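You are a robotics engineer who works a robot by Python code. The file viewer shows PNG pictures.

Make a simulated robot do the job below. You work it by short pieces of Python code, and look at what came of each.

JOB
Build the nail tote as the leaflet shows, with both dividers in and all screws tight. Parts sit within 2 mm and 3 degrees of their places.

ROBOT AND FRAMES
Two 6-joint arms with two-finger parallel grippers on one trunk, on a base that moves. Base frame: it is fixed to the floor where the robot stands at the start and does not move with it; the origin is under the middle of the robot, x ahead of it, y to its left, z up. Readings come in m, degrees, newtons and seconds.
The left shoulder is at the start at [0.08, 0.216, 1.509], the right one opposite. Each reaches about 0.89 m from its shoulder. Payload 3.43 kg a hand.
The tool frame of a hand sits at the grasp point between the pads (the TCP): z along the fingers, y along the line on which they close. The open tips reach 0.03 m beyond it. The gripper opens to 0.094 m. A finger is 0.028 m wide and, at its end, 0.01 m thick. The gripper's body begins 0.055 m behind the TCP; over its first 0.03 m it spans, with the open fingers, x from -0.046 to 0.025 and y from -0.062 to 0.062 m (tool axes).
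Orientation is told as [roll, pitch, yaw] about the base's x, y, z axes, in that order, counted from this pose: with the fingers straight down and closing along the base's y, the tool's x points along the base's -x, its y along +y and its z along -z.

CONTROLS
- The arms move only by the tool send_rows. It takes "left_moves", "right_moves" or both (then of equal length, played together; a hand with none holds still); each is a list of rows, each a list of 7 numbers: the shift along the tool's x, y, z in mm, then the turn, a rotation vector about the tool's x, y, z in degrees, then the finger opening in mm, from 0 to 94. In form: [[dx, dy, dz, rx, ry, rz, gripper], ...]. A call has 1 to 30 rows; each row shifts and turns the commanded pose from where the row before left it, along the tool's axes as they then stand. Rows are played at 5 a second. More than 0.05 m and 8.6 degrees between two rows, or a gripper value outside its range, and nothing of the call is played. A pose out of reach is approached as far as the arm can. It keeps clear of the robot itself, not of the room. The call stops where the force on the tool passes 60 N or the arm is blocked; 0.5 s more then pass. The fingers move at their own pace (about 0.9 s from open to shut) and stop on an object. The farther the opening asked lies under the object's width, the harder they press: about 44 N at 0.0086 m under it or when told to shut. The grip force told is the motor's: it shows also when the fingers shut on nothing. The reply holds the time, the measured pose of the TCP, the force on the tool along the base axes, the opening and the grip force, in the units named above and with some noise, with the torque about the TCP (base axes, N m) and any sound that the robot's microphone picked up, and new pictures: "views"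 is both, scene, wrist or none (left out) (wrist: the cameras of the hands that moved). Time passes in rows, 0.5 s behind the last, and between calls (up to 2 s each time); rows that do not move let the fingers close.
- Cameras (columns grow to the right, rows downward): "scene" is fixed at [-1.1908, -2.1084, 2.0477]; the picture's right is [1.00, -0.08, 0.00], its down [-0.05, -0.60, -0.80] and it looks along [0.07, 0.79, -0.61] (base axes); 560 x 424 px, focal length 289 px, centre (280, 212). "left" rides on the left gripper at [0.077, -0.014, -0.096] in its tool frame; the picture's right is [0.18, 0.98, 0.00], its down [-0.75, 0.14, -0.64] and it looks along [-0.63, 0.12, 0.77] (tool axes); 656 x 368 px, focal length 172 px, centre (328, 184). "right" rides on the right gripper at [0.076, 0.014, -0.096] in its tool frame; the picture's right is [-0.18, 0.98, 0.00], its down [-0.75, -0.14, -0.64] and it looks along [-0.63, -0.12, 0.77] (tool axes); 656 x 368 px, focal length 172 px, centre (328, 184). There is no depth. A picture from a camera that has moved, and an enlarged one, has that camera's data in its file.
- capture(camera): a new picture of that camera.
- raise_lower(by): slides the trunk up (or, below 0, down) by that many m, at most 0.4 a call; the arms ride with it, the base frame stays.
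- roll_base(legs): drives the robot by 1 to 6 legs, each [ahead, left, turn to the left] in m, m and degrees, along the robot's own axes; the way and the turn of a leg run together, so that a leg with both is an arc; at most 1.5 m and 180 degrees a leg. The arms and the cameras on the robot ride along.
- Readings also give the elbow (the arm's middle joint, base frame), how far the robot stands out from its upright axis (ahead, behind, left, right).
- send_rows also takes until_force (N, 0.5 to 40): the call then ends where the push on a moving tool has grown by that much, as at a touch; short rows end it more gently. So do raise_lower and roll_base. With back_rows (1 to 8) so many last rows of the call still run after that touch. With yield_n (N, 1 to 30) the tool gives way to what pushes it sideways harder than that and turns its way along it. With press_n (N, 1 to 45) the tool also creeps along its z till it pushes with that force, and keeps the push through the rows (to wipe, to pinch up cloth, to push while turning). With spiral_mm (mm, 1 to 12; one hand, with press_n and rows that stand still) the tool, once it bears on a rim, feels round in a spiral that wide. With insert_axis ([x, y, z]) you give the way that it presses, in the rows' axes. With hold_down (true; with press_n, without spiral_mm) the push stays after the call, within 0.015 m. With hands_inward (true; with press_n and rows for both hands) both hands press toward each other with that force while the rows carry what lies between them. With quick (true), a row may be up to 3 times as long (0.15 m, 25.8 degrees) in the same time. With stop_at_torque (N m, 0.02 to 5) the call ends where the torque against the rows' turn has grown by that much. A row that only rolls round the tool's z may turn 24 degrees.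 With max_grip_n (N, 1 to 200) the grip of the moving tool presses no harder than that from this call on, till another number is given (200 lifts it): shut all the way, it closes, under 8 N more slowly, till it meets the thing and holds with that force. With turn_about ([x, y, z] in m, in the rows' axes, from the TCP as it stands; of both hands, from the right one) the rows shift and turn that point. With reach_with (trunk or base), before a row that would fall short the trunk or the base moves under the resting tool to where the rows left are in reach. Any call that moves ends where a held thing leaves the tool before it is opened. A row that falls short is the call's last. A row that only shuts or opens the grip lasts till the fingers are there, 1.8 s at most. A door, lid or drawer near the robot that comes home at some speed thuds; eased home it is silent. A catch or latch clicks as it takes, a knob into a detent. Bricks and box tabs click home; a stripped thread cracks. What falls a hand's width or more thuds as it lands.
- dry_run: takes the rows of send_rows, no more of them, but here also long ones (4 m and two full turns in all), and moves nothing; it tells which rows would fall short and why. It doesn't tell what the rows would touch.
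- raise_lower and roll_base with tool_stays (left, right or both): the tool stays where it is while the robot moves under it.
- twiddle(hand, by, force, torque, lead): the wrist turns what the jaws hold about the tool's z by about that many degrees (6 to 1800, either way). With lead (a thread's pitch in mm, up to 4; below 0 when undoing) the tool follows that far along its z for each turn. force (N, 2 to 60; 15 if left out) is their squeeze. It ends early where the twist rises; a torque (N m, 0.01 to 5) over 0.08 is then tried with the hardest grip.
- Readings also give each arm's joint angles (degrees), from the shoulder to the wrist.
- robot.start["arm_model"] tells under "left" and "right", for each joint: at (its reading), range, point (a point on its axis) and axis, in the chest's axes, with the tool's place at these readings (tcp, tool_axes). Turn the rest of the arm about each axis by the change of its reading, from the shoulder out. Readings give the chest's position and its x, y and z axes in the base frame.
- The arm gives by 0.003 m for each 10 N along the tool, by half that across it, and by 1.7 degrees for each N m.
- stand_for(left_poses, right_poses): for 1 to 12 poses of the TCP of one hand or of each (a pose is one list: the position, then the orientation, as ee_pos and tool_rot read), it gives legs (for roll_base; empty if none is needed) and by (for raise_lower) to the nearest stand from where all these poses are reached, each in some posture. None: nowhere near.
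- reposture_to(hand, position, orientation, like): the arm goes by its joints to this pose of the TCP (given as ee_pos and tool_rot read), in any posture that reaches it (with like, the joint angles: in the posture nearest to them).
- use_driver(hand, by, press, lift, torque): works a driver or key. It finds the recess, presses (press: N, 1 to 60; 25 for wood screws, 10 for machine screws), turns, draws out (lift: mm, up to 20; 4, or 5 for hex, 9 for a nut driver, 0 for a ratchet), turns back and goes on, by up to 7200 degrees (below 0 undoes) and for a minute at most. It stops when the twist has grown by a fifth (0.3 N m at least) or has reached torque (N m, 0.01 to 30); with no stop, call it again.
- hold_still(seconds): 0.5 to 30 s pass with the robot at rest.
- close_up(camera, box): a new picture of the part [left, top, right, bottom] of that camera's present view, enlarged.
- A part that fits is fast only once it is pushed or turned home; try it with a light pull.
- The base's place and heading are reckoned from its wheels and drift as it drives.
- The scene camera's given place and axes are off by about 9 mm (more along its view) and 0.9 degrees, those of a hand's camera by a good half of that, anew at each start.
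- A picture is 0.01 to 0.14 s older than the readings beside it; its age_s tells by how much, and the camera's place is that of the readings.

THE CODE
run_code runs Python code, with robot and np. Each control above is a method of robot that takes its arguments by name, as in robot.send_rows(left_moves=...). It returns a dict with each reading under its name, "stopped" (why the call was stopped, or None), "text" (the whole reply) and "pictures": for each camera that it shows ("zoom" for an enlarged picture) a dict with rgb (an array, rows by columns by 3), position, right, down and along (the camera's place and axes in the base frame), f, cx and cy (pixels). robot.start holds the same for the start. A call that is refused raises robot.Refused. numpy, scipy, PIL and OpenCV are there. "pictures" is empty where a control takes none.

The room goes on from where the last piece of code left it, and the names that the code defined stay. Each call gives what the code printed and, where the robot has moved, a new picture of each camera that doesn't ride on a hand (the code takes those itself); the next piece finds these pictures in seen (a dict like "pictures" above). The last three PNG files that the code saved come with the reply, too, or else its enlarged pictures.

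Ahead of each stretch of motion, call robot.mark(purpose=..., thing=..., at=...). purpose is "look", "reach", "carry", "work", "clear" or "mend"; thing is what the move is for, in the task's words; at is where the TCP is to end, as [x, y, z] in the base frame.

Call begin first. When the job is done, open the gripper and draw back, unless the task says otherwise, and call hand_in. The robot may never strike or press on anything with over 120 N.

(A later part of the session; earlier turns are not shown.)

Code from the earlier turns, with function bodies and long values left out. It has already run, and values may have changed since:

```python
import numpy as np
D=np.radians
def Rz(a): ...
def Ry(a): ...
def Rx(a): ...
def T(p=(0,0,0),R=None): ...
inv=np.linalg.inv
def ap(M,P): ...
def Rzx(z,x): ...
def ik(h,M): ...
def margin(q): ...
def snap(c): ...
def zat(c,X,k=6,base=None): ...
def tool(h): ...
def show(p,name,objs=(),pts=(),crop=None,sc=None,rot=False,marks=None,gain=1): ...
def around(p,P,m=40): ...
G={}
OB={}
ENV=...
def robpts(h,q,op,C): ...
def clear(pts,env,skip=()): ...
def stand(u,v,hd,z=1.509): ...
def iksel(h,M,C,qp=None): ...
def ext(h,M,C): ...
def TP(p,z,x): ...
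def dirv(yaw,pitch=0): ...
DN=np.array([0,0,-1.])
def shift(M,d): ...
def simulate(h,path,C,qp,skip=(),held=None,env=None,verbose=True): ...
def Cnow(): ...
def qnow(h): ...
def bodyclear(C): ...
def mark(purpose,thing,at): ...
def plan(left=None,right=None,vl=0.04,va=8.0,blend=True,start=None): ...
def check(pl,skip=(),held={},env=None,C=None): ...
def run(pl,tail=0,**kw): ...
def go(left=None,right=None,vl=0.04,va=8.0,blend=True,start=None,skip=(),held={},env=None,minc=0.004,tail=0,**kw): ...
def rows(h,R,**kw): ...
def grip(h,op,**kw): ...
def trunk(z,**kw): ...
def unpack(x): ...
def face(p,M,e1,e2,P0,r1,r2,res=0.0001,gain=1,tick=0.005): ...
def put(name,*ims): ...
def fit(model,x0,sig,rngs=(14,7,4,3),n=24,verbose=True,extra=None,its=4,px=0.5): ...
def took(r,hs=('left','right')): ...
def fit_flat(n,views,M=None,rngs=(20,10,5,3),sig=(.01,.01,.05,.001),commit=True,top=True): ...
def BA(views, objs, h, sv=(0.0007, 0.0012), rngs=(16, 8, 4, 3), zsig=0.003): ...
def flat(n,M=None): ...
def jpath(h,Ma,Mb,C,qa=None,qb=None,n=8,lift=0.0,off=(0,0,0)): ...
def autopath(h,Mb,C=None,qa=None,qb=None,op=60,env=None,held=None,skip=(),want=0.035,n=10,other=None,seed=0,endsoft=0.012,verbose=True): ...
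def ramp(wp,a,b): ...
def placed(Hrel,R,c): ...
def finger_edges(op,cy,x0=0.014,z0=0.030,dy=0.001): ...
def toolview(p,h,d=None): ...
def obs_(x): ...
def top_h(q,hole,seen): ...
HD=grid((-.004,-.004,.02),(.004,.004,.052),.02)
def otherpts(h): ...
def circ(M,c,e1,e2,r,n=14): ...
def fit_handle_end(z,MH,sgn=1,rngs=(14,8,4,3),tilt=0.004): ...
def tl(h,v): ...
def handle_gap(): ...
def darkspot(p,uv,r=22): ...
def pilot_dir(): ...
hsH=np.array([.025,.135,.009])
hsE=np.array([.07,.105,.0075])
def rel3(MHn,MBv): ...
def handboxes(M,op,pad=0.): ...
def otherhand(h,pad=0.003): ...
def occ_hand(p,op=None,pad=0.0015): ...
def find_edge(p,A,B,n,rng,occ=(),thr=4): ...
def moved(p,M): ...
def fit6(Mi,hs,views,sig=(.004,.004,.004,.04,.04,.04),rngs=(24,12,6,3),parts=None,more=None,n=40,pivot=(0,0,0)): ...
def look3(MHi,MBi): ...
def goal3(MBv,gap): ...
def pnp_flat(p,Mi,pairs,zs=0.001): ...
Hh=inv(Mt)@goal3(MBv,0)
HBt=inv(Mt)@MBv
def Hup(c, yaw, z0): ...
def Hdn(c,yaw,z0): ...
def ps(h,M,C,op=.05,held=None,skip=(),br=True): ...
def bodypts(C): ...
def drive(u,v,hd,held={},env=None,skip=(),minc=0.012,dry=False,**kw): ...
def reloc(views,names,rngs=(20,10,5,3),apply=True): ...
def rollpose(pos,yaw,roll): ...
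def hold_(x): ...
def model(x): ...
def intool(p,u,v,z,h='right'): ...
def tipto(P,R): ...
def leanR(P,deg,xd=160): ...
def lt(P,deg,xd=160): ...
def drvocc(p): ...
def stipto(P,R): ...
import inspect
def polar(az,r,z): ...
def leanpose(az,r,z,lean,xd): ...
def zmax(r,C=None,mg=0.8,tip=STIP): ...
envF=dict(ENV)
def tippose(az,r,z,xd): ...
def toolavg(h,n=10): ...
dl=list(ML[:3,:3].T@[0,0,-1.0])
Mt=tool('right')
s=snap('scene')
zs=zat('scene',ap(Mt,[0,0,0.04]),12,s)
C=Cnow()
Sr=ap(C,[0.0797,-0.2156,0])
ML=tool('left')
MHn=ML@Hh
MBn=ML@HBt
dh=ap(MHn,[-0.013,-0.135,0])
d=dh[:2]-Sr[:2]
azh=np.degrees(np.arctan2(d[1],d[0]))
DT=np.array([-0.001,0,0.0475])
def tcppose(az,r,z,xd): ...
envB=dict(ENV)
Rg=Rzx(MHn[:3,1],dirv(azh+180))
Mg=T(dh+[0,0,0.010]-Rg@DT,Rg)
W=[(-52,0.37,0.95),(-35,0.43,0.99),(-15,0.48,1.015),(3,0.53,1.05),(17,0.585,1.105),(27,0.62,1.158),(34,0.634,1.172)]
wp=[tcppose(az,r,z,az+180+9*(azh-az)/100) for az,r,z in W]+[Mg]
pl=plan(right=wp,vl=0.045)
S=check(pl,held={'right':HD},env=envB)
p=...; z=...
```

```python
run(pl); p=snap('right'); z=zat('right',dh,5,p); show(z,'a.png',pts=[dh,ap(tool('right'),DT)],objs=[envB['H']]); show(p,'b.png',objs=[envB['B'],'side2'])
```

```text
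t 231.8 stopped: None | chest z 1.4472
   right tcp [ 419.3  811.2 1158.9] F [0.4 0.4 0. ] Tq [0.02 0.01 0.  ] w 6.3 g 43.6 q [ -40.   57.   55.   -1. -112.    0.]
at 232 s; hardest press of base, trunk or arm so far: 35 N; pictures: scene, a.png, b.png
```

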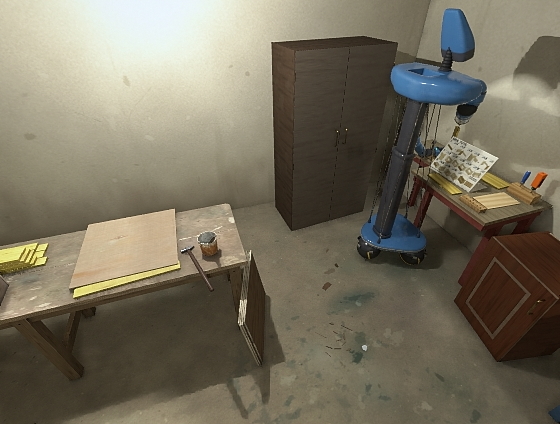

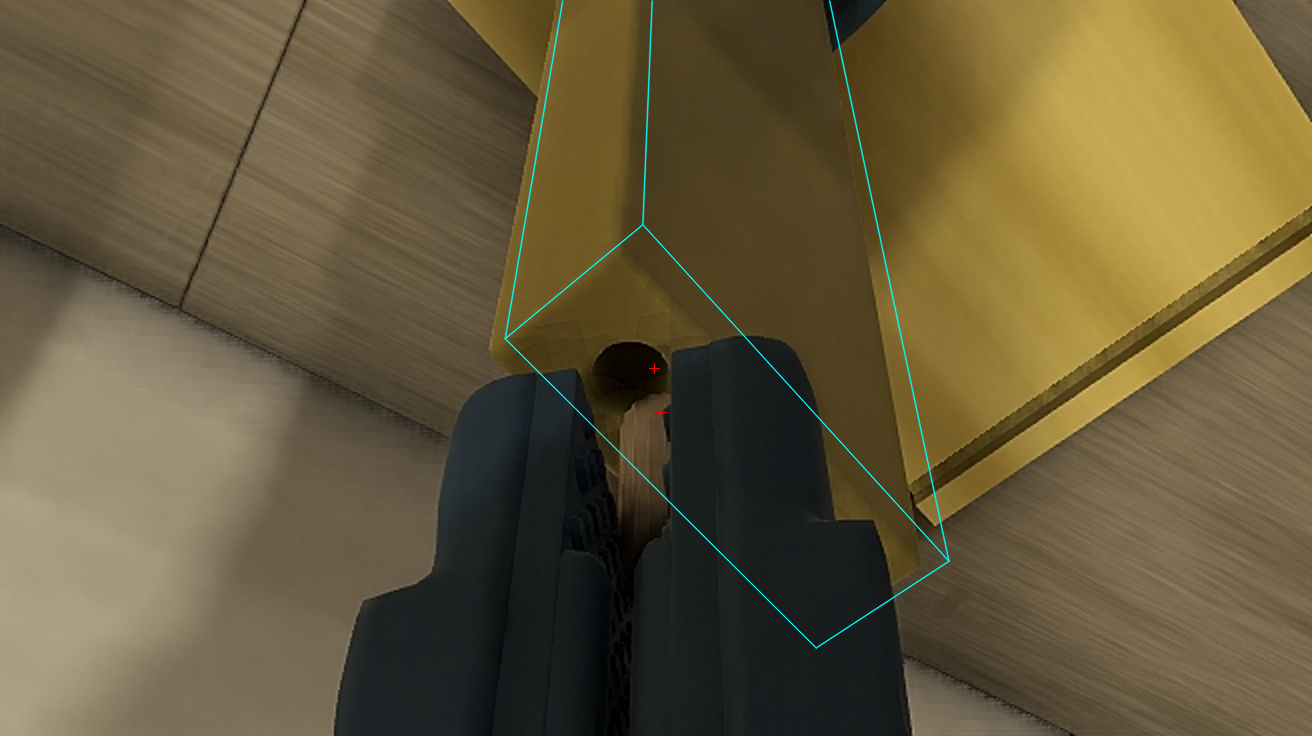

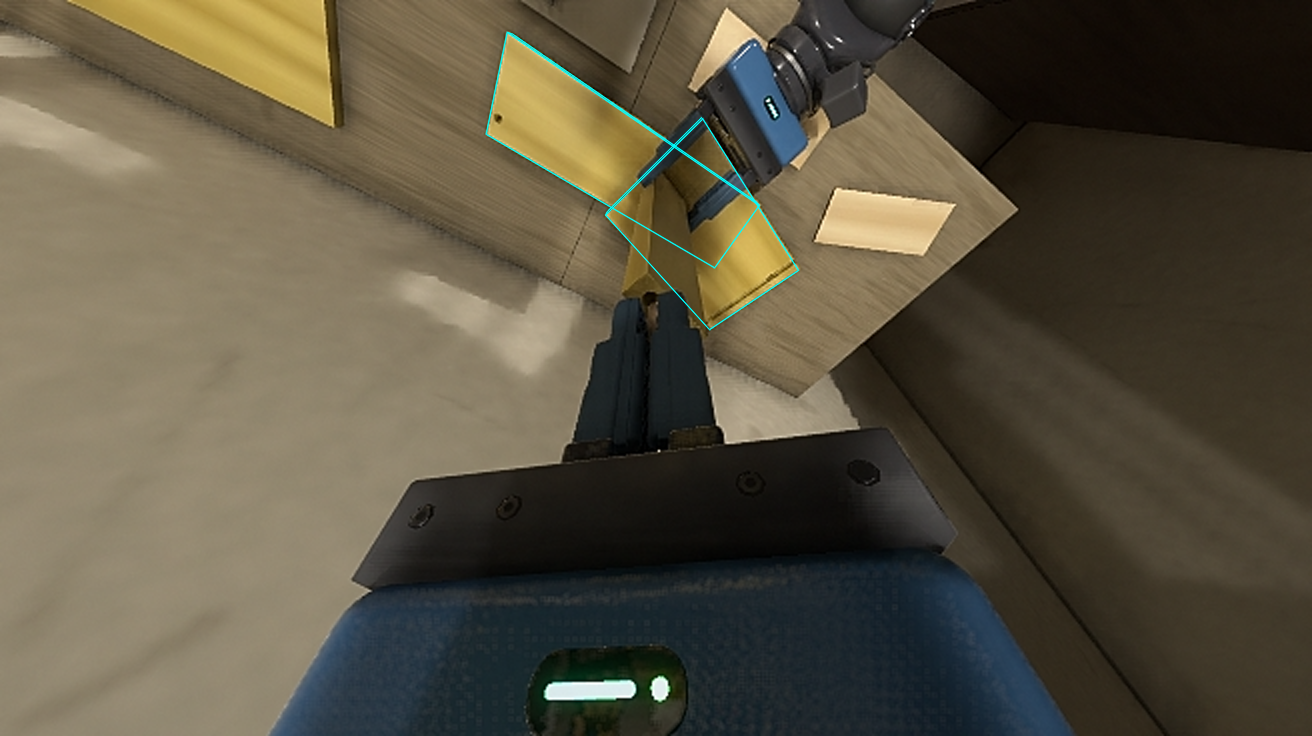

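```python
z=zat('right',dh,10,p); print(z['f']); show(z,'a.png',crop=(230,90,400,260),sc=5,gain=2.2)
Mt=tool('right'); print(ap(inv(Mt),dh))
```

```text
1706.3
[-0.0015 -0.0008  0.0575]
at 232 s; hardest press of base, trunk or arm so far: 35 N; pictures: a.png
```

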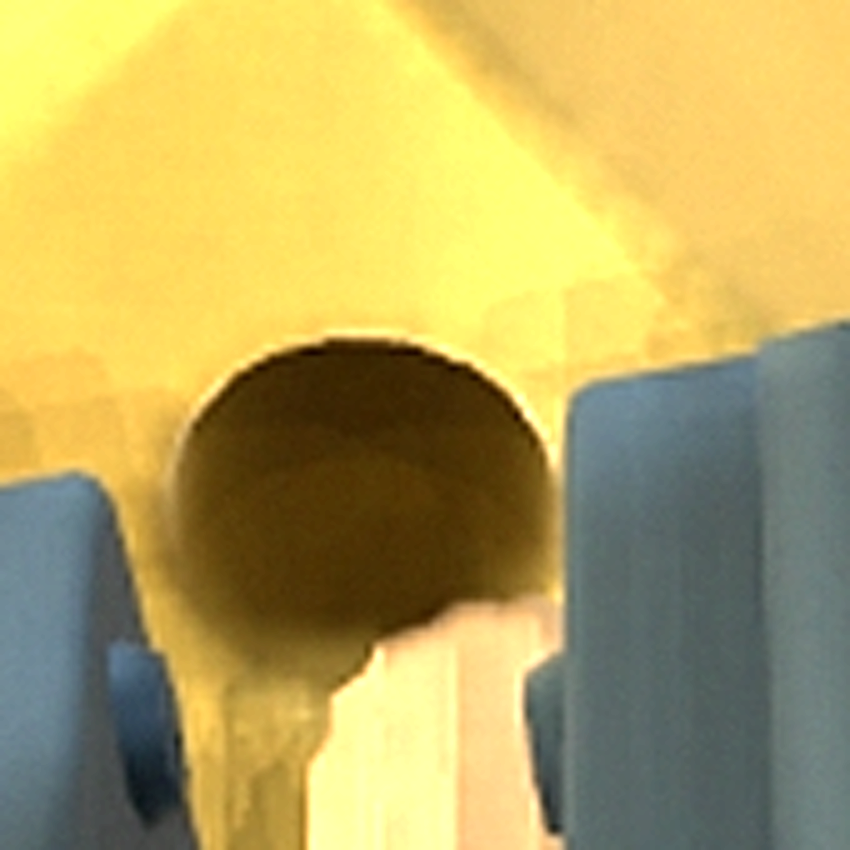

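```python
e=intool(z,303.4,193.6,0.0585); print(e, 'near rim',intool(z,303.0,90+338/5,0.0585),'dowel rim',intool(z,230+510/5,90+600/5,0.046),intool(z,230+308/5,90+775/5,0.046))
d=(e[:2]-DT[:2])*1000
mark('work','second dowel',shift(Mg,[0,0,-0.03]))
rows('right',[[d[0],d[1],4,0,0,0,0],[0,0,4,0,0,0,0]])
p=snap('right'); z=zat('right',dh,10,p); show(z,'a.png',crop=(230,90,400,260),sc=5,gain=2.2)
```

```text
[-0.0026 -0.0034  0.0585] near rim [ 0.0013 -0.0027  0.0585] dowel rim [0.0017 0.0004 0.046 ] [-0.0012 -0.0041  0.046 ]
t 232.5 stopped: None | chest z 1.4472
   right tcp [ 423.9  808.  1152.3] F [ 0.4 -0.4  0.4] Tq [ 0.05 -0.02  0.  ] w 6.3 g 43.7 q [ -40.   57.   54.   -1. -110.   -0.]
at 233 s; hardest press of base, trunk or arm so far: 35 N; pictures: scene, a.png
```

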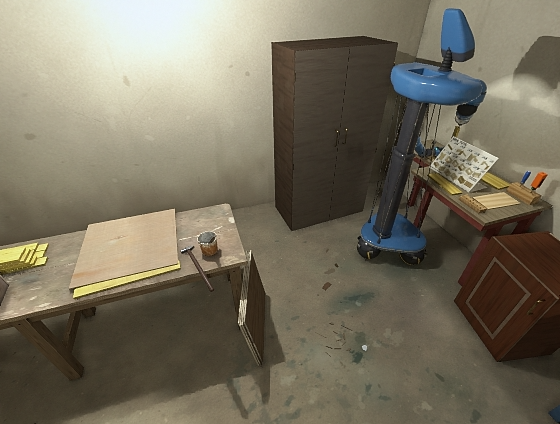

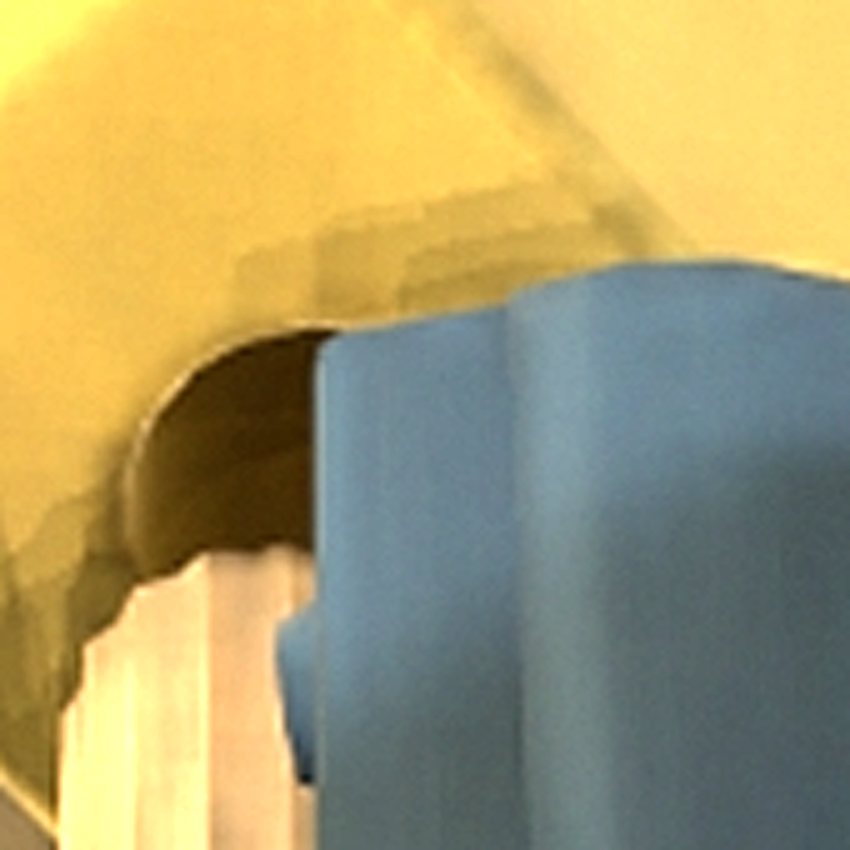

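```python
zt=0.051
nr=intool(z,230+330/5,90+328/5,zt); le=intool(z,230+130/5,90+520/5,zt); dr=intool(z,230+262/5,90+548/5,0.046); dl_=intool(z,230+58/5,90+725/5,0.046)
print(nr,le,dr,dl_)
d=np.array([(nr[0]-dr[0]),(le[1]-dl_[1])])*1000; print(d)
rows('right',[[d[0],d[1],2,0,0,0,0]])
z0=tool('right')[2,3]
rows('right',[[0,0,0,0,0,0,0]]*3,press_n=30,spiral_mm=2)
took(G['last'],['left'])
p=snap('right'); z=zat('right',dh,5,p); show(z,'a.png',gain=1.5)
```

```text
[0.0034 0.002  0.051 ] [ 0.0001 -0.0025  0.051 ] [0.0018 0.0004 0.046 ] [-0.0012 -0.0041  0.046 ]
[1.6852 1.5873]
t 233.2 stopped: None | chest z 1.4472
   right tcp [ 420.5  808.8 1150.6] F [-0.3  0.5  0.5] Tq [-0.01  0.   -0.02] w 6.3 g 44.1 q [ -40.   56.   54.   -1. -110.   -0.]
t 240.7 stopped: stopped in row 3 (right hand): it sank and bears again, or is held from two sides; the commanded pose is now the measured one | chest z 1.4469
   right tcp [ 422.1  808.7 1130.6] F [-1.2 -0.9  3.4] Tq [-0.02  0.05  0.01] w 6.3 g 43.4 q [ -40.   55.   54.    0. -107.   -0.]
   > the right tool went since the first touch: [0.0014, 0.0002, -0.0151]
   > stopped in row 3 (right hand): it sank and bears again, or is held from two sides; the commanded pose is now the measured one
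t 240.7 stopped: stopped in row 3 (right hand): it sank and bears again, or is held from two sides; the commanded pose is now the measured one | chest z 1.4469
   left tcp [406.  830.5 883. ] F [0.2 1.  0.4] Tq [-0.06 -0.02 -0.01] w 49.4 g 43.6 q [ 13.   6.  42. 141. -59.  28.]
   > the right tool went since the first touch: [0.0014, 0.0002, -0.0151]
   > stopped in row 3 (right hand): it sank and bears again, or is held from two sides; the commanded pose is now the measured one
at 241 s; hardest press of base, trunk or arm so far: 35 N; pictures: scene, a.png
```

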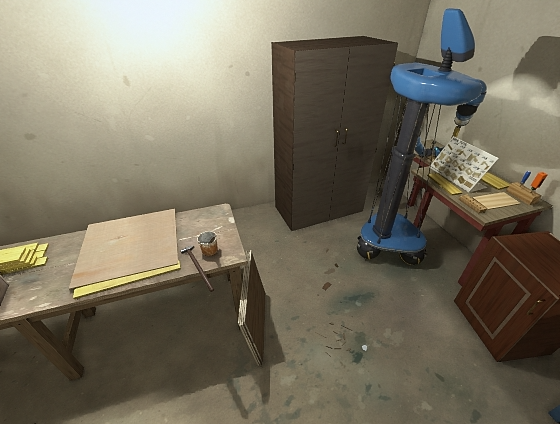

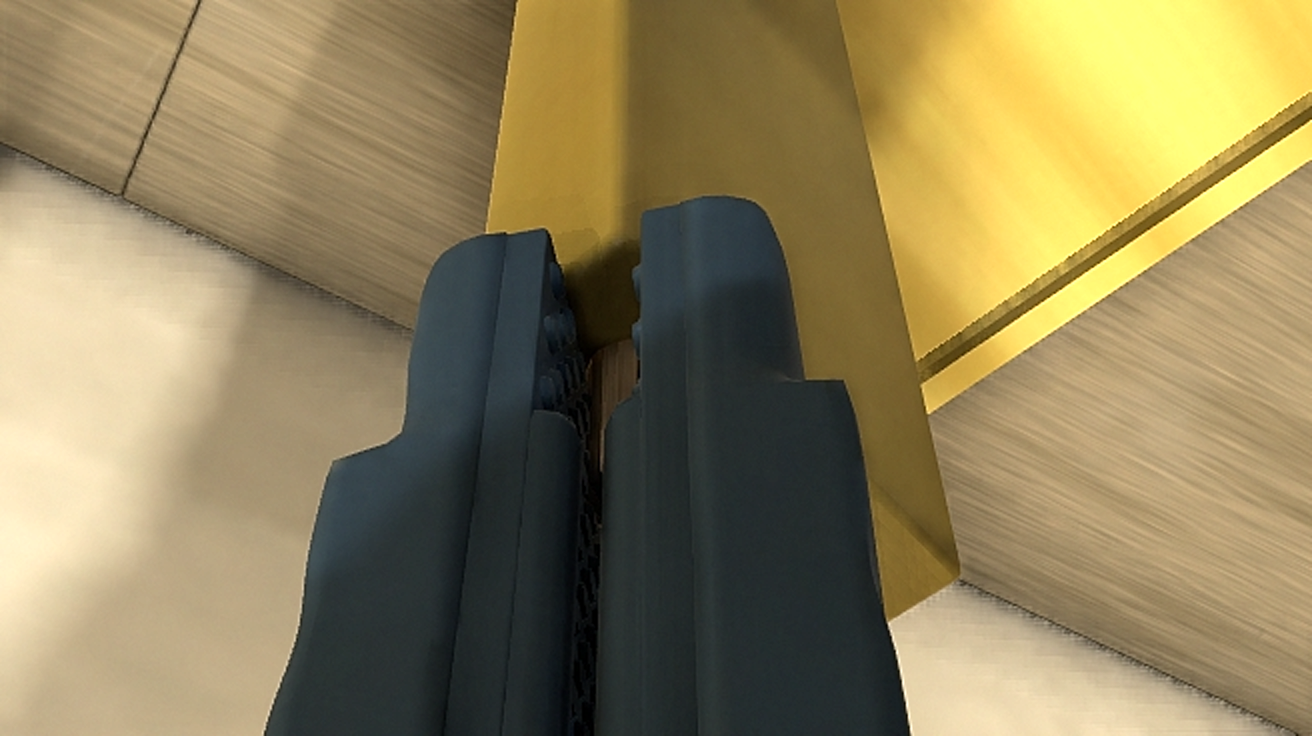

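```python
Mtouch=tool('right').copy()
rows('right',[[0,0,0,0,0,0,15],[0,0,-12,0,0,0,15],[0,0,-12,0,0,0,15]])
p=snap('right'); z=zat('right',dh+[0,0,0.008],7,p); Mt=tool('right'); base=ap(Mtouch,[-0.001,0,0.030])
show(z,'a.png',gain=1.5,pts=[base+[0,0,h] for h in(0,0.01,0.015,0.02)])
```

```text
t 241.9 stopped: None | chest z 1.4472
   right tcp [ 422.8  807.  1151.8] F [ 0.4 -0.4 -0.1] Tq [-0.01  0.02  0.  ] w 15.1 g 0.1 q [ -40.   56.   56.    0. -110.   -0.]
at 242 s; hardest press of base, trunk or arm so far: 35 N; pictures: scene, a.png
```

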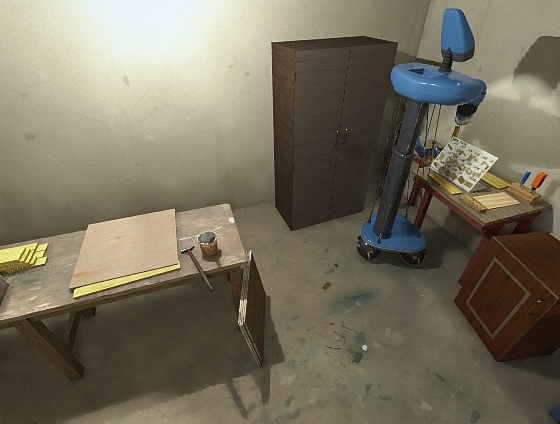

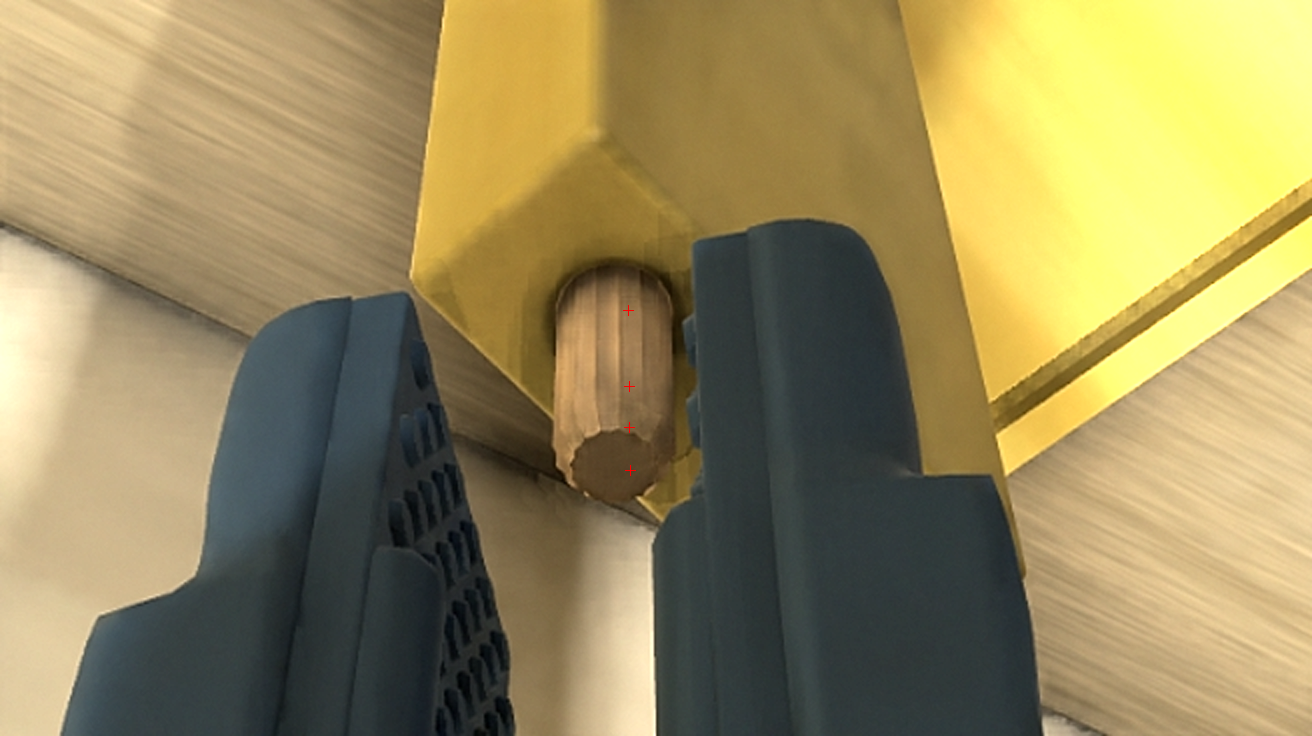

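```python
zt=ap(inv(Mt),base)[2]; top=intool(z,613/2,466/2,zt-0.019); print(zt,top,intool(z,615/2,313/2,zt))
rows('right',[[top[0]*1000,0,-3,0,0,0,12],[0,top[1]*1000+7.5,0,0,0,0,6],[0,0,3,0,0,0,6]])
rows('right',[[0,0,0,0,0,0,6]]*16,press_n=45)
took(G['last'],['left']); print('protrusion',(tool('right')[2,3]-Mtouch[2,3])*1000)
```

```text
0.05126054850370232 [-0.0017  0.0007  0.0323] [-0.0012  0.0009  0.0513]
t 243.5 stopped: None | chest z 1.4472
   right tcp [ 419.   815.3 1152.7] F [-0.2 -1.1 -0.6] Tq [ 0.01 -0.   -0.01] w 6.2 g 0.0 q [ -40.   56.   55.   -0. -110.    1.]
t 246.8 stopped: None | chest z 1.4488
   right tcp [ 419.6  815.  1139.2] F [-5.2 -5.7 40.2] Tq [-0.36 -0.11  0.03] w 6.4 g 1.0 q [ -40.   56.   53.   -1. -107.    1.]
t 246.8 stopped: None | chest z 1.4488
   left tcp [405.5 832.6 883.8] F [  8.9   5.1 -10.2] Tq [-0.07  0.01 -0.21] w 49.4 g 43.4 q [ 13.   8.  40. 141. -60.  28.]
protrusion 8.595489395278877
at 247 s; hardest press of base, trunk or arm so far: 35 N; pictures: scene
```

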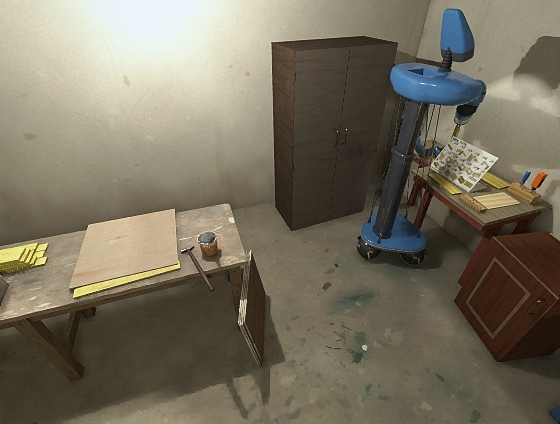

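```python
MA0=OB['endA'][0]; print(np.round(MA0,3))
# A frame here: origin centre, x=width(+u), y=towards bottom edge(+v), z=up
def hookpose(MA,th,op,xo=0.008,dz=0.,dy=0.):
    R=Rx(th)@Rzx(DN,[-1,0,0]); Po=np.array([xo,-0.105+dy,0.0075-op*np.sin(D(th))+dz])
    return MA@T(Po-R@[0,-op/2,0.0295],R)
def sidepose(MA,dz=0.003,dy=0.):
    R=Rzx(DN,[0,1,0]); return MA@T(np.array([0,0.105+0.014+dy,-0.0075+dz+0.03]),R)
print(np.round(hookpose(MA0,26,0.023),3)); print(np.round(sidepose(MA0),3))
MA1=T((0.4836,0.465,0.8075),Rz(2.2))
envA={k:v for k,v in envB.items()}; envA['side2']=envF['side2']
def sc_(h,M,C,op,skip=()):
    s=[q for q in ik(h,inv(C)@M) if margin(q)>0 and q[4]<0]
    if not s: return None
    q=max(s,key=margin); return q,clear(robpts(h,q,op,C),envA,skip)
sk=[('fing','b1'),('fing','side2')]
for v in (0.583,0.52,0.47,0.42,0.37):
  for hd in (0,-10):
    for zt in (1.47,1.45,1.43,1.40):
        Cc=stand(-0.126,v,hd,zt); o=[sc_('left',sidepose(MA1),Cc,0.08,sk),sc_('right',hookpose(MA1,26,0.023),Cc,0.023,sk),sc_('right',hookpose(MA0,7,0.09),Cc,0.09,sk+[('fing','holder')])]
        if all(o): print(v,hd,zt,[(a[1],int(a[0][2])) for a in o]); break
```

```text
[[ 0.999 -0.038  0.     0.484]
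 [ 0.038  0.999  0.     0.38 ]
 [ 0.     0.     1.     0.808]
 [ 0.     0.     0.     1.   ]]
[[-0.999 -0.034 -0.017  0.496]
 [-0.038  0.898  0.438  0.273]
 [ 0.     0.438 -0.899  0.837]
 [ 0.     0.     0.     1.   ]]
[[-0.038  0.999  0.     0.479]
 [ 0.999  0.038  0.     0.499]
 [ 0.     0.    -1.     0.833]
 [ 0.     0.     0.     1.   ]]
0.583 0 1.4 [((-0.0285, ('fore', 'leaf')), 32), ((-0.0213, ('fore', 'leaf')), 34), ((-0.0396, ('fore', 'leaf')), 47)]
0.52 0 1.43 [((-0.0218, ('fore', 'leaf')), 33), ((0.0097, ('fore', 'leaf')), 18), ((-0.0146, ('fore', 'leaf')), 38)]
0.47 0 1.43 [((-0.0313, ('fore', 'leaf')), 40), ((0.0182, ('wrist', 'blue')), 20), ((-0.001, ('fore', 'leaf')), 38)]
0.42 0 1.4 [((-0.0406, ('fore', 'leaf')), 53), ((0.0182, ('wrist', 'blue')), 37), ((0.0101, ('fore', 'leaf')), 46)]
0.37 0 1.4 [((-0.04, ('fore', 'leaf')), 54), ((0.0182, ('wrist', 'blue')), 32), ((0.0154, ('body', 'holder')), 40)]
at 247 s; hardest press of base, trunk or arm so far: 35 N; pictures: none, as the robot has not moved
```

```python
mark('clear','second dowel',shift(tool('right'),[0,0,0.03]))
rows('right',[[0,0,-10,0,0,0,6],[0,0,-14,0,0,0,14],[0,-4,-14,0,0,0,30],[0,-3,-8,0,0,0,40]])
took(G['last'],['left'])
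p=snap('right'); z=zat('right',dh+[0,0,0.005],7,p); Mt=tool('right')
show(z,'a.png',gain=1.5,pts=[base+[0,0,h] for h in(0,0.01)]); show(p,'b.png',objs=['endA','side2','holder'],pts=[(0.36,0.734,0.8),(0.36,0.318,0.8)])
```

```text
t 248.1 stopped: None | chest z 1.4469
   right tcp [ 423.1  810.6 1159.7] F [ 0.6  0.8 -0.5] Tq [-0.   -0.01  0.  ] w 40.3 g 0.2 q [ -40.   57.   56.   -0. -111.    0.]
t 248.1 stopped: None | chest z 1.4469
   left tcp [405.6 832.7 883.8] F [-0.8 -0.4  1.4] Tq [-0.23 -0.03 -0.11] w 49.4 g 44.0 q [ 13.   6.  42. 141. -59.  28.]
at 248 s; hardest press of base, trunk or arm so far: 35 N; pictures: scene, a.png, b.png
```

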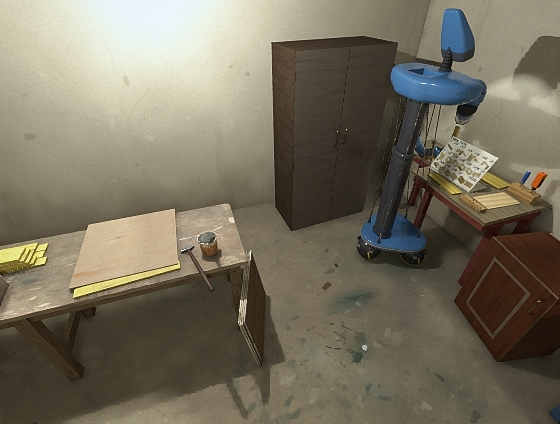

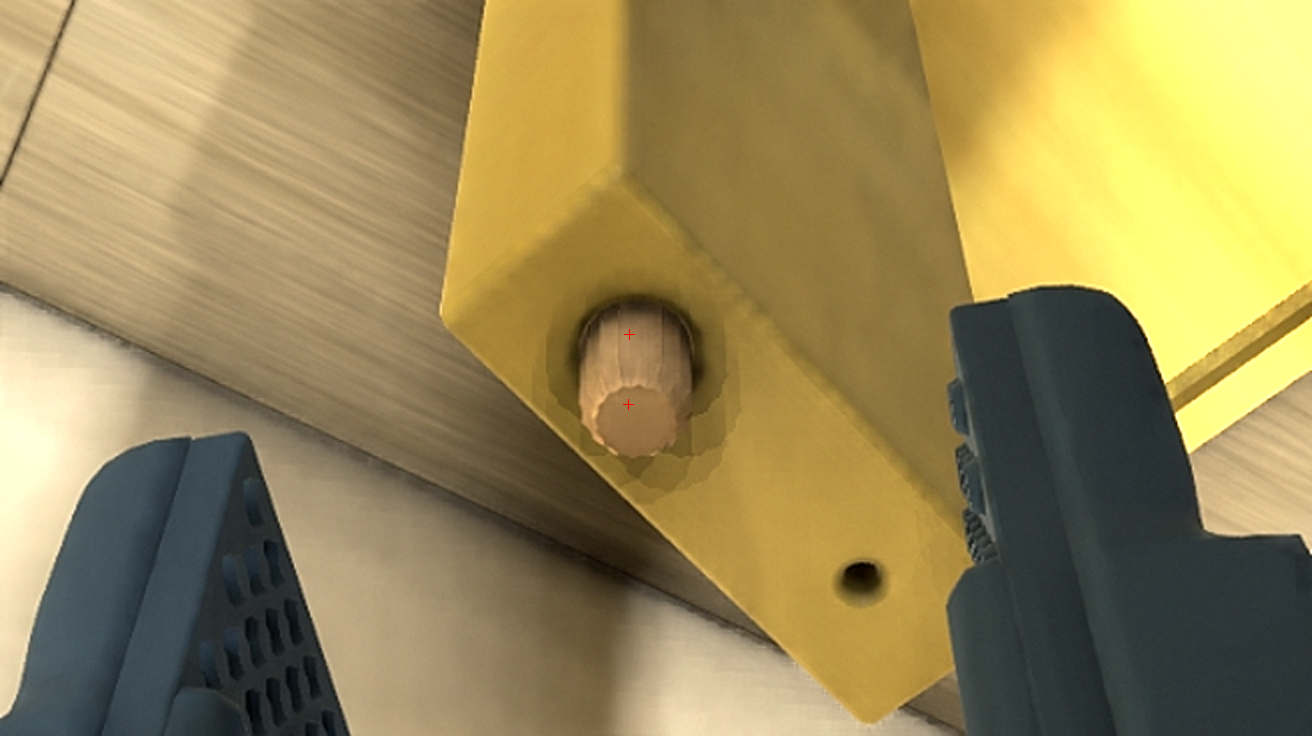

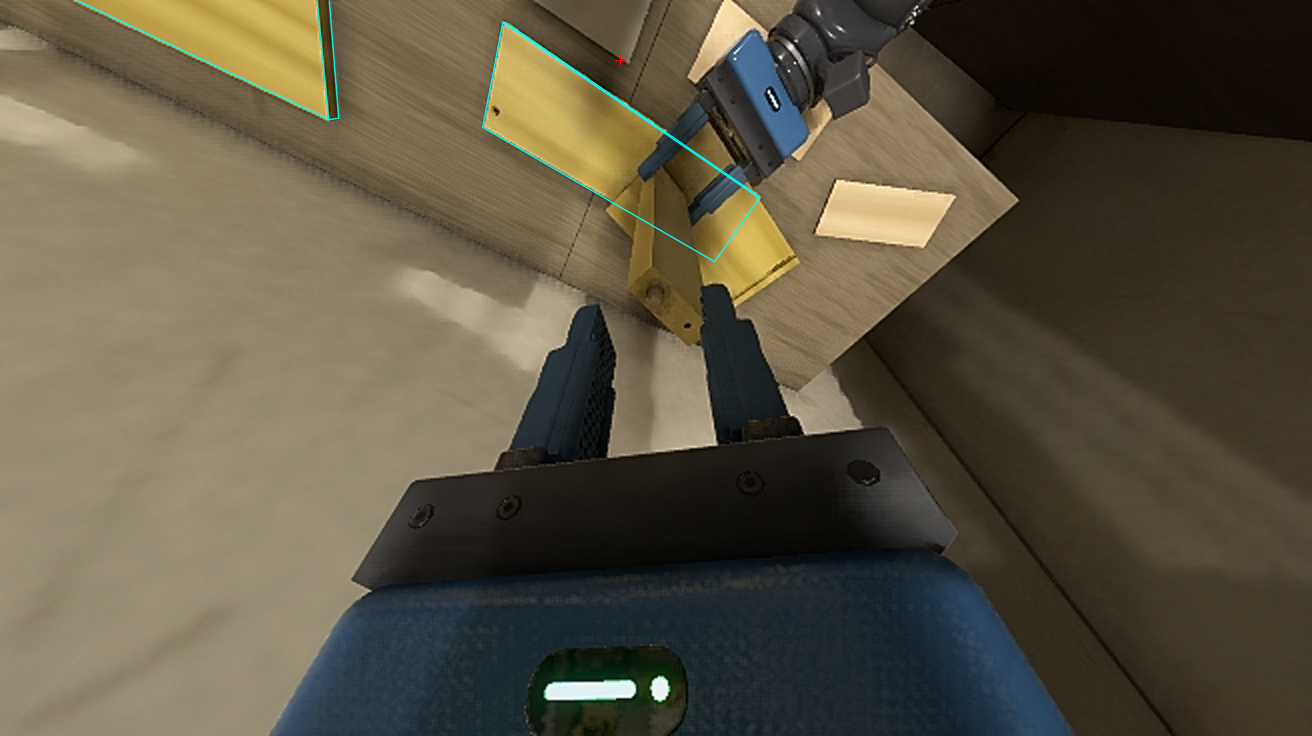

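```python
def tipM(P,yaw,th,op):  # outer finger's inner tip corner at P, wrist leaning to -v by th
    R=Rz(yaw)@Rx(th)@Rzx(DN,[-1,0,0]); return T(np.array(P)-R@[0,-op/2000,0.0295],R)
def flipplan(MA,vstop=0.6305,xo=0.03,h=0.008,du=-0.038):
    y0=np.degrees(np.arctan2(MA[1,0],MA[0,0])); P0=ap(MA,[xo,-0.105,-0.0075+h]); P1=np.array([P0[0]+du,vstop-0.21,0.8+h])
    enter=[(tipM(P0+[0,-0.004,0.075],y0,5,90),90),(tipM(P0+[0,-0.003,0],y0,6,90),90)]
    push=[]
    for t in np.linspace(0,1,7)[1:]:
        th=6+31*t; op=90-50*t; push.append((tipM(P0+(P1-P0)*t,y0+(-0.5-y0)*t,th,op),op))
    arc=[]
    for ph in np.arange(5,91,5.):
        f=np.array([vstop-0.015*np.sin(D(ph)),0.8]); a=np.array([-np.cos(D(ph)),np.sin(D(ph))]); n=np.array([np.sin(D(ph)),np.cos(D(ph))]); c=f+0.21*a+h*n
        th=np.interp(ph,[0,30,45,60,90],[37,33,27,18,-4]); arc.append((tipM([P1[0],c[0],c[1]],-0.5,th,40),40))
    return enter,push,arc
en,pu,ar=flipplan(MA0)
MHp=Hdn((0.428,0.82),-9,0.815); Mlp=MHp@inv(Hh)
envA=dict(ENV); envA['side2']=envF['side2']; envA['H']=(MHp,np.array(hsH)); envA['B']=(Mlp@HBt,np.array(hsE))
for v,hd,zt in [(0.40,0,1.39),(0.43,0,1.39),(0.43,0,1.40),(0.46,0,1.39),(0.42,5,1.40),(0.42,5,1.41),(0.40,8,1.41),(0.43,8,1.41)]:
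    Cc=stand(-0.126,v,hd,zt); print('---',v,hd,zt)
    for nm,pp in (('enter',en),('push',pu),('arc',ar)):
        simulate('right',pp,Cc,np.array([0,30,50,0,-80,0.]),skip=[('fing','b1')],env=envA)
    simulate('left',[(Mlp,50)],Cc,qnow('left'))
```

```text
--- 0.4 0 1.39
right 2 rows; margin 20.7 (0, array([-11.,  38.,  57.,   5., -94.,   9.])) max step 20 ext 0.669 clear (0.0094, ('fing', 'holder'), 1) end q [-11.  42.  37.   6. -78.   8.]
right 6 rows; margin 36.4 (1, array([-11.,  39.,  42.,  16., -79.,   7.])) max step 11 ext 0.664 clear (0.0123, ('fore', 'leaf'), 5) end q [-12.  34.  44.  38. -73.   2.]
right row 16 out of reach 0.702
left 1 rows; margin 46.0 (0, array([ 44.,   8.,  54., 118., -63.,  52.])) max step 31 ext 0.640 clear (0.0136, ('wrist', 'b2'), 0) end q [ 44.   8.  54. 118. -63.  52.]
--- 0.43 0 1.39
right 2 rows; margin 19.6 (0, array([ -8.,  37.,  59.,   5., -95.,   7.])) max step 19 ext 0.665 clear (0.0087, ('fore', 'leaf'), 1) end q [ -8.  40.  40.   6. -80.   5.]
right 6 rows; margin 34.4 (1, array([ -8.,  37.,  45.,  16., -81.,   4.])) max step 11 ext 0.660 clear (0.005, ('fore', 'leaf'), 5) end q [ -9.  33.  46.  38. -76.   1.]
right row 16 out of reach 0.684
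left 1 rows; margin 43.8 (0, array([ 40.,   4.,  59., 120., -59.,  51.])) max step 27 ext 0.629 clear (0.0136, ('wrist', 'b2'), 0) end q [ 40.   4.  59. 120. -59.  51.]
--- 0.43 0 1.4
right 2 rows; margin 21.4 (0, array([ -8.,  37.,  57.,   5., -94.,   6.])) max step 21 ext 0.670 clear (0.0094, ('fing', 'holder'), 1) end q [ -8.  41.  36.   6. -77.   4.]
right 6 rows; margin 36.8 (1, array([ -8.,  38.,  42.,  17., -78.,   4.])) max step 11 ext 0.665 clear (0.0042, ('fore', 'leaf'), 5) end q [ -9.  34.  43.  38. -74.  -1.]
right row 16 out of reach 0.686
left 1 rows; margin 42.5 (0, array([ 40.,   5.,  55., 121., -61.,  48.])) max step 27 ext 0.638 clear (0.0136, ('wrist', 'b2'), 0) end q [ 40.   5.  55. 121. -61.  48.]
--- 0.46 0 1.39
right 2 rows; margin 18.7 (0, array([ -5.,  37.,  60.,   5., -96.,   4.])) max step 18 ext 0.662 clear (-0.0005, ('fore', 'leaf'), 1) end q [ -5.  39.  42.   6. -81.   2.]
right 6 rows; margin 32.8 (1, array([ -5.,  36.,  47.,  16., -82.,   2.])) max step 11 ext 0.657 clear (-0.0043, ('fore', 'leaf'), 5) end q [ -6.  32.  48.  38. -78.  -2.]
right row 17 out of reach 0.686
left 1 rows; margin 40.9 (0, array([ 36.,   1.,  63., 123., -56.,  49.])) max step 23 ext 0.620 clear (0.0136, ('wrist', 'b2'), 0) end q [ 36.   1.  63. 123. -56.  49.]
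--- 0.42 5 1.4
right 2 rows; margin 18.6 (0, array([ -4.,  34.,  63.,   5., -96.,   7.])) max step 17 ext 0.655 clear (0.0093, ('fore', 'leaf'), 1) end q [ -3.  36.  46.   6. -81.   5.]
right 6 rows; margin 33.2 (0, array([ -4.,  34.,  49.,  11., -82.,   5.])) max step 11 ext 0.650 clear (0.0066, ('fore', 'leaf'), 5) end q [ -4.  29.  51.  38. -76.   2.]
right row 17 out of reach 0.695
left 1 rows; margin 40.8 (0, array([ 33.,   9.,  50., 123., -60.,  47.])) max step 20 ext 0.647 clear (0.0136, ('wrist', 'b2'), 0) end q [ 33.   9.  50. 123. -60.  47.]
--- 0.42 5 1.41
right 2 rows; margin 20.4 (0, array([ -4.,  34.,  62.,   5., -95.,   7.])) max step 19 ext 0.660 clear (0.0094, ('fing', 'holder'), 1) end q [ -3.  36.  43.   6. -79.   5.]
right 6 rows; margin 35.6 (1, array([ -4.,  34.,  48.,  16., -79.,   5.])) max step 11 ext 0.656 clear (0.0058, ('fore', 'leaf'), 5) end q [ -4.  30.  48.  38. -74.   0.]
right row 17 out of reach 0.697
left 1 rows; margin 39.5 (0, array([ 33.,  10.,  46., 125., -62.,  44.])) max step 20 ext 0.655 clear (0.0136, ('wrist', 'b2'), 0) end q [ 33.  10.  46. 125. -62.  44.]
--- 0.4 8 1.41
right 2 rows; margin 19.4 (0, array([ -3.,  32.,  64.,   5., -96.,   9.])) max step 17 ext 0.653 clear (0.0094, ('fing', 'holder'), 1) end q [ -2.  34.  47.   6. -80.   7.]
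right 6 rows; margin 34.3 (0, array([ -2.,  33.,  49.,  11., -81.,   7.])) max step 11 ext 0.649 clear (0.0107, ('fore', 'leaf'), 5) end q [ -3.  28.  51.  38. -74.   2.]
right row 17 out of reach 0.699
left 1 rows; margin 36.8 (0, array([ 31.,  15.,  39., 125., -64.,  42.])) max step 18 ext 0.666 clear (0.0136, ('wrist', 'b2'), 0) end q [ 31.  15.  39. 125. -64.  42.]
--- 0.43 8 1.41
right 2 rows; margin 18.5 (0, array([  1.,  31.,  66.,   5., -97.,   6.])) max step 17 ext 0.649 clear (0.0051, ('fore', 'leaf'), 1) end q [  1.  33.  49.   6. -82.   4.]
right 6 rows; margin 32.9 (0, array([  1.,  32.,  51.,  11., -82.,   4.])) max step 11 ext 0.645 clear (0.0022, ('fore', 'leaf'), 5) end q [  0.  26.  53.  38. -77.   0.]
right 18 rows; margin 11.5 (13, array([ -23.,   42.,   68.,    9., -104.,   34.])) max step 37 ext 0.680 clear (-0.0168, ('fore', 'leaf'), 4) end q [-33.  64.  25.  -3. -92.  41.]
left 1 rows; margin 37.0 (0, array([ 27.,  11.,  45., 127., -60.,  42.])) max step 14 ext 0.656 clear (0.0136, ('wrist', 'b2'), 0) end q [ 27.  11.  45. 127. -60.  42.]
at 248 s; hardest press of base, trunk or arm so far: 35 N; pictures: none, as the robot has not moved
```

```python
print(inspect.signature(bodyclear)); 
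def arcP(ph,u,vstop=0.6305,h=0.010):
    f=np.array([vstop-0.015*np.sin(D(ph)),0.8]); a=np.array([-np.cos(D(ph)),np.sin(D(ph))]); n=np.array([np.sin(D(ph)),np.cos(D(ph))]); c=f+0.21*a+h*n; return np.array([u,c[0],c[1]])
envL={k:envA[k] for k in('leaf','blue','holder','wall','drv','H')}
def okq(M,Cc,op=0.04):
    q=iksel('right',M,Cc,np.array([0,30,50,10,-80,0.]))
    if q is None or margin(q)<1 or ext('right',M,Cc)>0.677: return None
    return clear(robpts('right',q,op,Cc),envL)[0]
res_=[]
for v in (0.34,0.37,0.40,0.43):
  for hd in (5,12,18):
    for zt in (1.37,1.40,1.43):
        Cc=stand(-0.126,v,hd,zt); el=ext('left',Mlp,Cc)
        if el>0.672: continue
        row=[]
        for ph in (0,15,30,45,60,75,90):
            c=[(okq(tipM(arcP(ph,0.478),-0.5,th,40),Cc),th) for th in range(-5,56,5)]; c=[(a,t) for a,t in c if a is not None and a>0.014]
            row.append((min(t for a,t in c),max(t for a,t in c)) if c else None)
        print(v,hd,zt,'L %.3f'%el,row,bodyclear(Cc))
```

```text
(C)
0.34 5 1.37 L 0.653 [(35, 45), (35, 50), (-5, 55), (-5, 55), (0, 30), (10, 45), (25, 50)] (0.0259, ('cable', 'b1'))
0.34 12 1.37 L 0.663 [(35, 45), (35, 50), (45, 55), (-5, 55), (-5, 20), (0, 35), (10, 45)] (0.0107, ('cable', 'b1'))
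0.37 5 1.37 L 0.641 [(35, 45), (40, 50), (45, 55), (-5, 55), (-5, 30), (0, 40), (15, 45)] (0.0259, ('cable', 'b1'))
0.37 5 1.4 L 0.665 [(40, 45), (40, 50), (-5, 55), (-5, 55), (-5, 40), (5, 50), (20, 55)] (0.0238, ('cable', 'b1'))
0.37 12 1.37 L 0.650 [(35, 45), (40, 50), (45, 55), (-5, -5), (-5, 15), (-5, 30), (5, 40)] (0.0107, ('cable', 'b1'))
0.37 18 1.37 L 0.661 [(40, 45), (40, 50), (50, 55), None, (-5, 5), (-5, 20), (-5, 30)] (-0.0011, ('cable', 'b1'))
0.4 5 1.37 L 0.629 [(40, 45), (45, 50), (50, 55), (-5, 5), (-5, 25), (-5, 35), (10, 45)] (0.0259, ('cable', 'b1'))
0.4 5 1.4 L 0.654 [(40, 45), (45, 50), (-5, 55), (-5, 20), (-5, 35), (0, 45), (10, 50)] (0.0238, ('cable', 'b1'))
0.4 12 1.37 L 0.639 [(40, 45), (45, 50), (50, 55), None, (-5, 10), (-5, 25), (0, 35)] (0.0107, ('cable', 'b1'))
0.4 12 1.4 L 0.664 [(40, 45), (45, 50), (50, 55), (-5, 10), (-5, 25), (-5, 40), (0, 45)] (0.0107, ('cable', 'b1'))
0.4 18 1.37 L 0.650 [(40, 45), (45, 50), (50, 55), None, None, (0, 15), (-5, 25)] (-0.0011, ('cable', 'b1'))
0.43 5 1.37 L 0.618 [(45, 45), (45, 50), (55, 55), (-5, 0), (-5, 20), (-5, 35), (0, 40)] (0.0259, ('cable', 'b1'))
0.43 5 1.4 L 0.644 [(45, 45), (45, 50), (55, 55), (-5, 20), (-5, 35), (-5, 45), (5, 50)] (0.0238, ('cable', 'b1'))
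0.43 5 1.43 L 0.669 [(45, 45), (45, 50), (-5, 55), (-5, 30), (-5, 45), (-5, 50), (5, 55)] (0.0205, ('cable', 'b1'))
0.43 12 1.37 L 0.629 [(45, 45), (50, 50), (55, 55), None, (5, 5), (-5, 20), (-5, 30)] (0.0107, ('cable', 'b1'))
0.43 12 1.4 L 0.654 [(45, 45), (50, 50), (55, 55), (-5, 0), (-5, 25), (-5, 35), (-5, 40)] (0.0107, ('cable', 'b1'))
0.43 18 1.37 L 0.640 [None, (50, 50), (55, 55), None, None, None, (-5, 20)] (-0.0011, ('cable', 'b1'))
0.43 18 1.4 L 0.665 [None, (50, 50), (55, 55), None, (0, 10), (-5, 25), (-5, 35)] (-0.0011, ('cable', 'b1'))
at 248 s; hardest press of base, trunk or arm so far: 35 N; pictures: none, as the robot has not moved
```

```python
P0=ap(MA0,[0.03,-0.105,0.0025]); P1=np.array([P0[0]-0.038,0.4205,0.81])
def tipL(P,yaw,th,op,lam=0):
    M=tipM(P,yaw,th,op)
    if lam==0: return M
    V=ap(M,[0.014,-op/2000,0.0295]); return T(V)@T(R=Ry(-lam))@T(-V)@M
stations=[('e',P0+[0,0,0.04],90,range(2,12,2)),('e',P0,90,range(4,12,2))]+[('p',P0+(P1-P0)*t,90-50*t,range(6,52,3)) for t in (0.25,0.5,0.75,1)]+[('a',arcP(ph,P1[0]),40,range(0,min(52,91-ph),3)) for ph in (10,20,30,40,50,60,75)]
def evalstand(v,hd,zt,verbose=False):
    Cc=stand(-0.126,v,hd,zt); el=ext('left',Mlp,Cc)
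    if el>0.673: return -1,None
    prev=None
    for k,P,op,ths in stations:
        c={}
        for th in ths:
            a=okq(tipM(P,0,th,op),Cc,op/1000)
            if a is None: continue
            if k=='e': a+=0.005
            if prev is None: c[th]=(a,[(th,a)])
            else:
                o=[(min(a,pa),pp+[(th,a)]) for t,(pa,pp) in prev.items() if abs(t-th)<=15]
                if o: c[th]=max(o,key=lambda x:(round(x[0],4),sum(b for _,b in x[1])))
        if not c: return -1,None
        prev=c
    return max(prev.values(),key=lambda x:x[0])
for v in (0.36,0.385,0.41,0.43):
  for hd in (4,8):
    for zt in (1.395,1.41,1.42,1.43):
        a,pp=evalstand(v,hd,zt)
        if a>0: print(v,hd,zt,round(a,3),[(t,int(c*1000)) for t,c in pp],'end',[round(ext('right',tipL(arcP(90,P1[0]),0,0,40,l),stand(-0.126,v,hd,zt)),3) for l in (0,10,20)])
```

```text
0.36 4 1.395 0.017 [(2, 23), (4, 20), (15, 29), (24, 32), (33, 28), (39, 27), (42, 31), (48, 35), (51, 33), (48, 16), (33, 16), (18, 51), (6, 79)] end [np.float64(0.727), np.float64(0.699), np.float64(0.675)]
0.36 8 1.395 0.01 [(4, 22), (4, 20), (15, 28), (24, 32), (33, 28), (39, 27), (42, 31), (48, 35), (51, 32), (45, 10), (30, 11), (15, 45), (3, 78)] end [np.float64(0.712), np.float64(0.685), np.float64(0.661)]
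0.385 4 1.395 0.01 [(4, 21), (4, 18), (18, 25), (24, 26), (33, 28), (42, 25), (42, 25), (48, 31), (51, 27), (48, 10), (33, 12), (18, 44), (3, 78)] end [np.float64(0.71), np.float64(0.682), np.float64(0.657)]
0.385 4 1.41 0.013 [(4, 22), (4, 20), (18, 25), (27, 25), (33, 27), (42, 25), (42, 24), (48, 31), (51, 27), (48, 12), (33, 19), (18, 52), (3, 78)] end [np.float64(0.714), np.float64(0.685), np.float64(0.661)]
0.385 8 1.395 0.005 [(6, 21), (6, 18), (18, 25), (27, 25), (33, 28), (42, 25), (42, 24), (48, 30), (51, 26), (48, 7), (33, 5), (18, 34), (3, 78)] end [np.float64(0.695), np.float64(0.667), np.float64(0.642)]
0.385 8 1.41 0.01 [(6, 21), (6, 18), (18, 25), (27, 25), (33, 26), (42, 25), (42, 23), (48, 30), (51, 26), (48, 9), (33, 13), (18, 43), (3, 78)] end [np.float64(0.699), np.float64(0.671), np.float64(0.646)]
0.41 4 1.395 0.003 [(8, 20), (6, 15), (18, 22), (27, 25), (33, 21), (42, 21), (45, 23), (48, 25), (51, 20), (48, 3), (33, 9), (18, 38), (3, 78)] end [np.float64(0.694), np.float64(0.665), np.float64(0.639)]
0.41 4 1.41 0.006 [(6, 21), (6, 18), (18, 23), (27, 25), (33, 20), (42, 21), (45, 23), (48, 24), (51, 20), (48, 6), (33, 16), (18, 46), (3, 78)] end [np.float64(0.698), np.float64(0.668), np.float64(0.643)]
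0.41 4 1.42 0.01 [(6, 21), (4, 18), (18, 24), (27, 25), (33, 20), (42, 20), (45, 23), (48, 24), (45, 10), (30, 10), (15, 41), (6, 65), (0, 77)] end [np.float64(0.7), np.float64(0.671), np.float64(0.646)]
0.41 8 1.395 0.001 [(8, 20), (8, 15), (18, 21), (27, 25), (33, 20), (42, 20), (45, 23), (48, 23), (51, 19), (48, 0), (33, 2), (18, 29), (3, 72)] end [np.float64(0.679), np.float64(0.65), np.float64(0.625)]
0.41 8 1.41 0.003 [(8, 20), (8, 15), (18, 21), (27, 25), (33, 19), (42, 19), (45, 23), (51, 23), (51, 19), (48, 3), (33, 10), (18, 37), (3, 78)] end [np.float64(0.683), np.float64(0.654), np.float64(0.629)]
0.41 8 1.42 0.005 [(8, 20), (6, 16), (18, 21), (27, 25), (33, 19), (42, 19), (45, 23), (51, 23), (51, 19), (48, 5), (33, 15), (18, 43), (3, 78)] end [np.float64(0.685), np.float64(0.656), np.float64(0.631)]
0.43 4 1.41 0.003 [(8, 20), (8, 15), (21, 21), (27, 20), (36, 16), (45, 15), (45, 19), (51, 23), (45, 3), (30, 3), (15, 32), (0, 63), (0, 77)] end [np.float64(0.685), np.float64(0.655), np.float64(0.629)]
0.43 4 1.42 0.005 [(8, 20), (8, 15), (21, 21), (27, 20), (36, 16), (45, 15), (45, 19), (51, 23), (48, 9), (33, 5), (18, 34), (3, 64), (0, 77)] end [np.float64(0.687), np.float64(0.658), np.float64(0.632)]
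0.43 4 1.43 0.01 [(6, 21), (6, 18), (21, 21), (27, 20), (36, 16), (45, 15), (45, 18), (51, 23), (48, 11), (33, 10), (18, 40), (6, 65), (0, 77)] end [np.float64(0.69), np.float64(0.661), np.float64(0.635)]
0.43 8 1.42 0.002 [(10, 20), (8, 14), (21, 21), (27, 18), (36, 16), (45, 15), (45, 17), (51, 23), (45, 2), (30, 2), (15, 30), (0, 57), (0, 77)] end [np.float64(0.672), np.float64(0.643), np.float64(0.618)]
at 248 s; hardest press of base, trunk or arm so far: 35 N; pictures: none, as the robot has not moved
```

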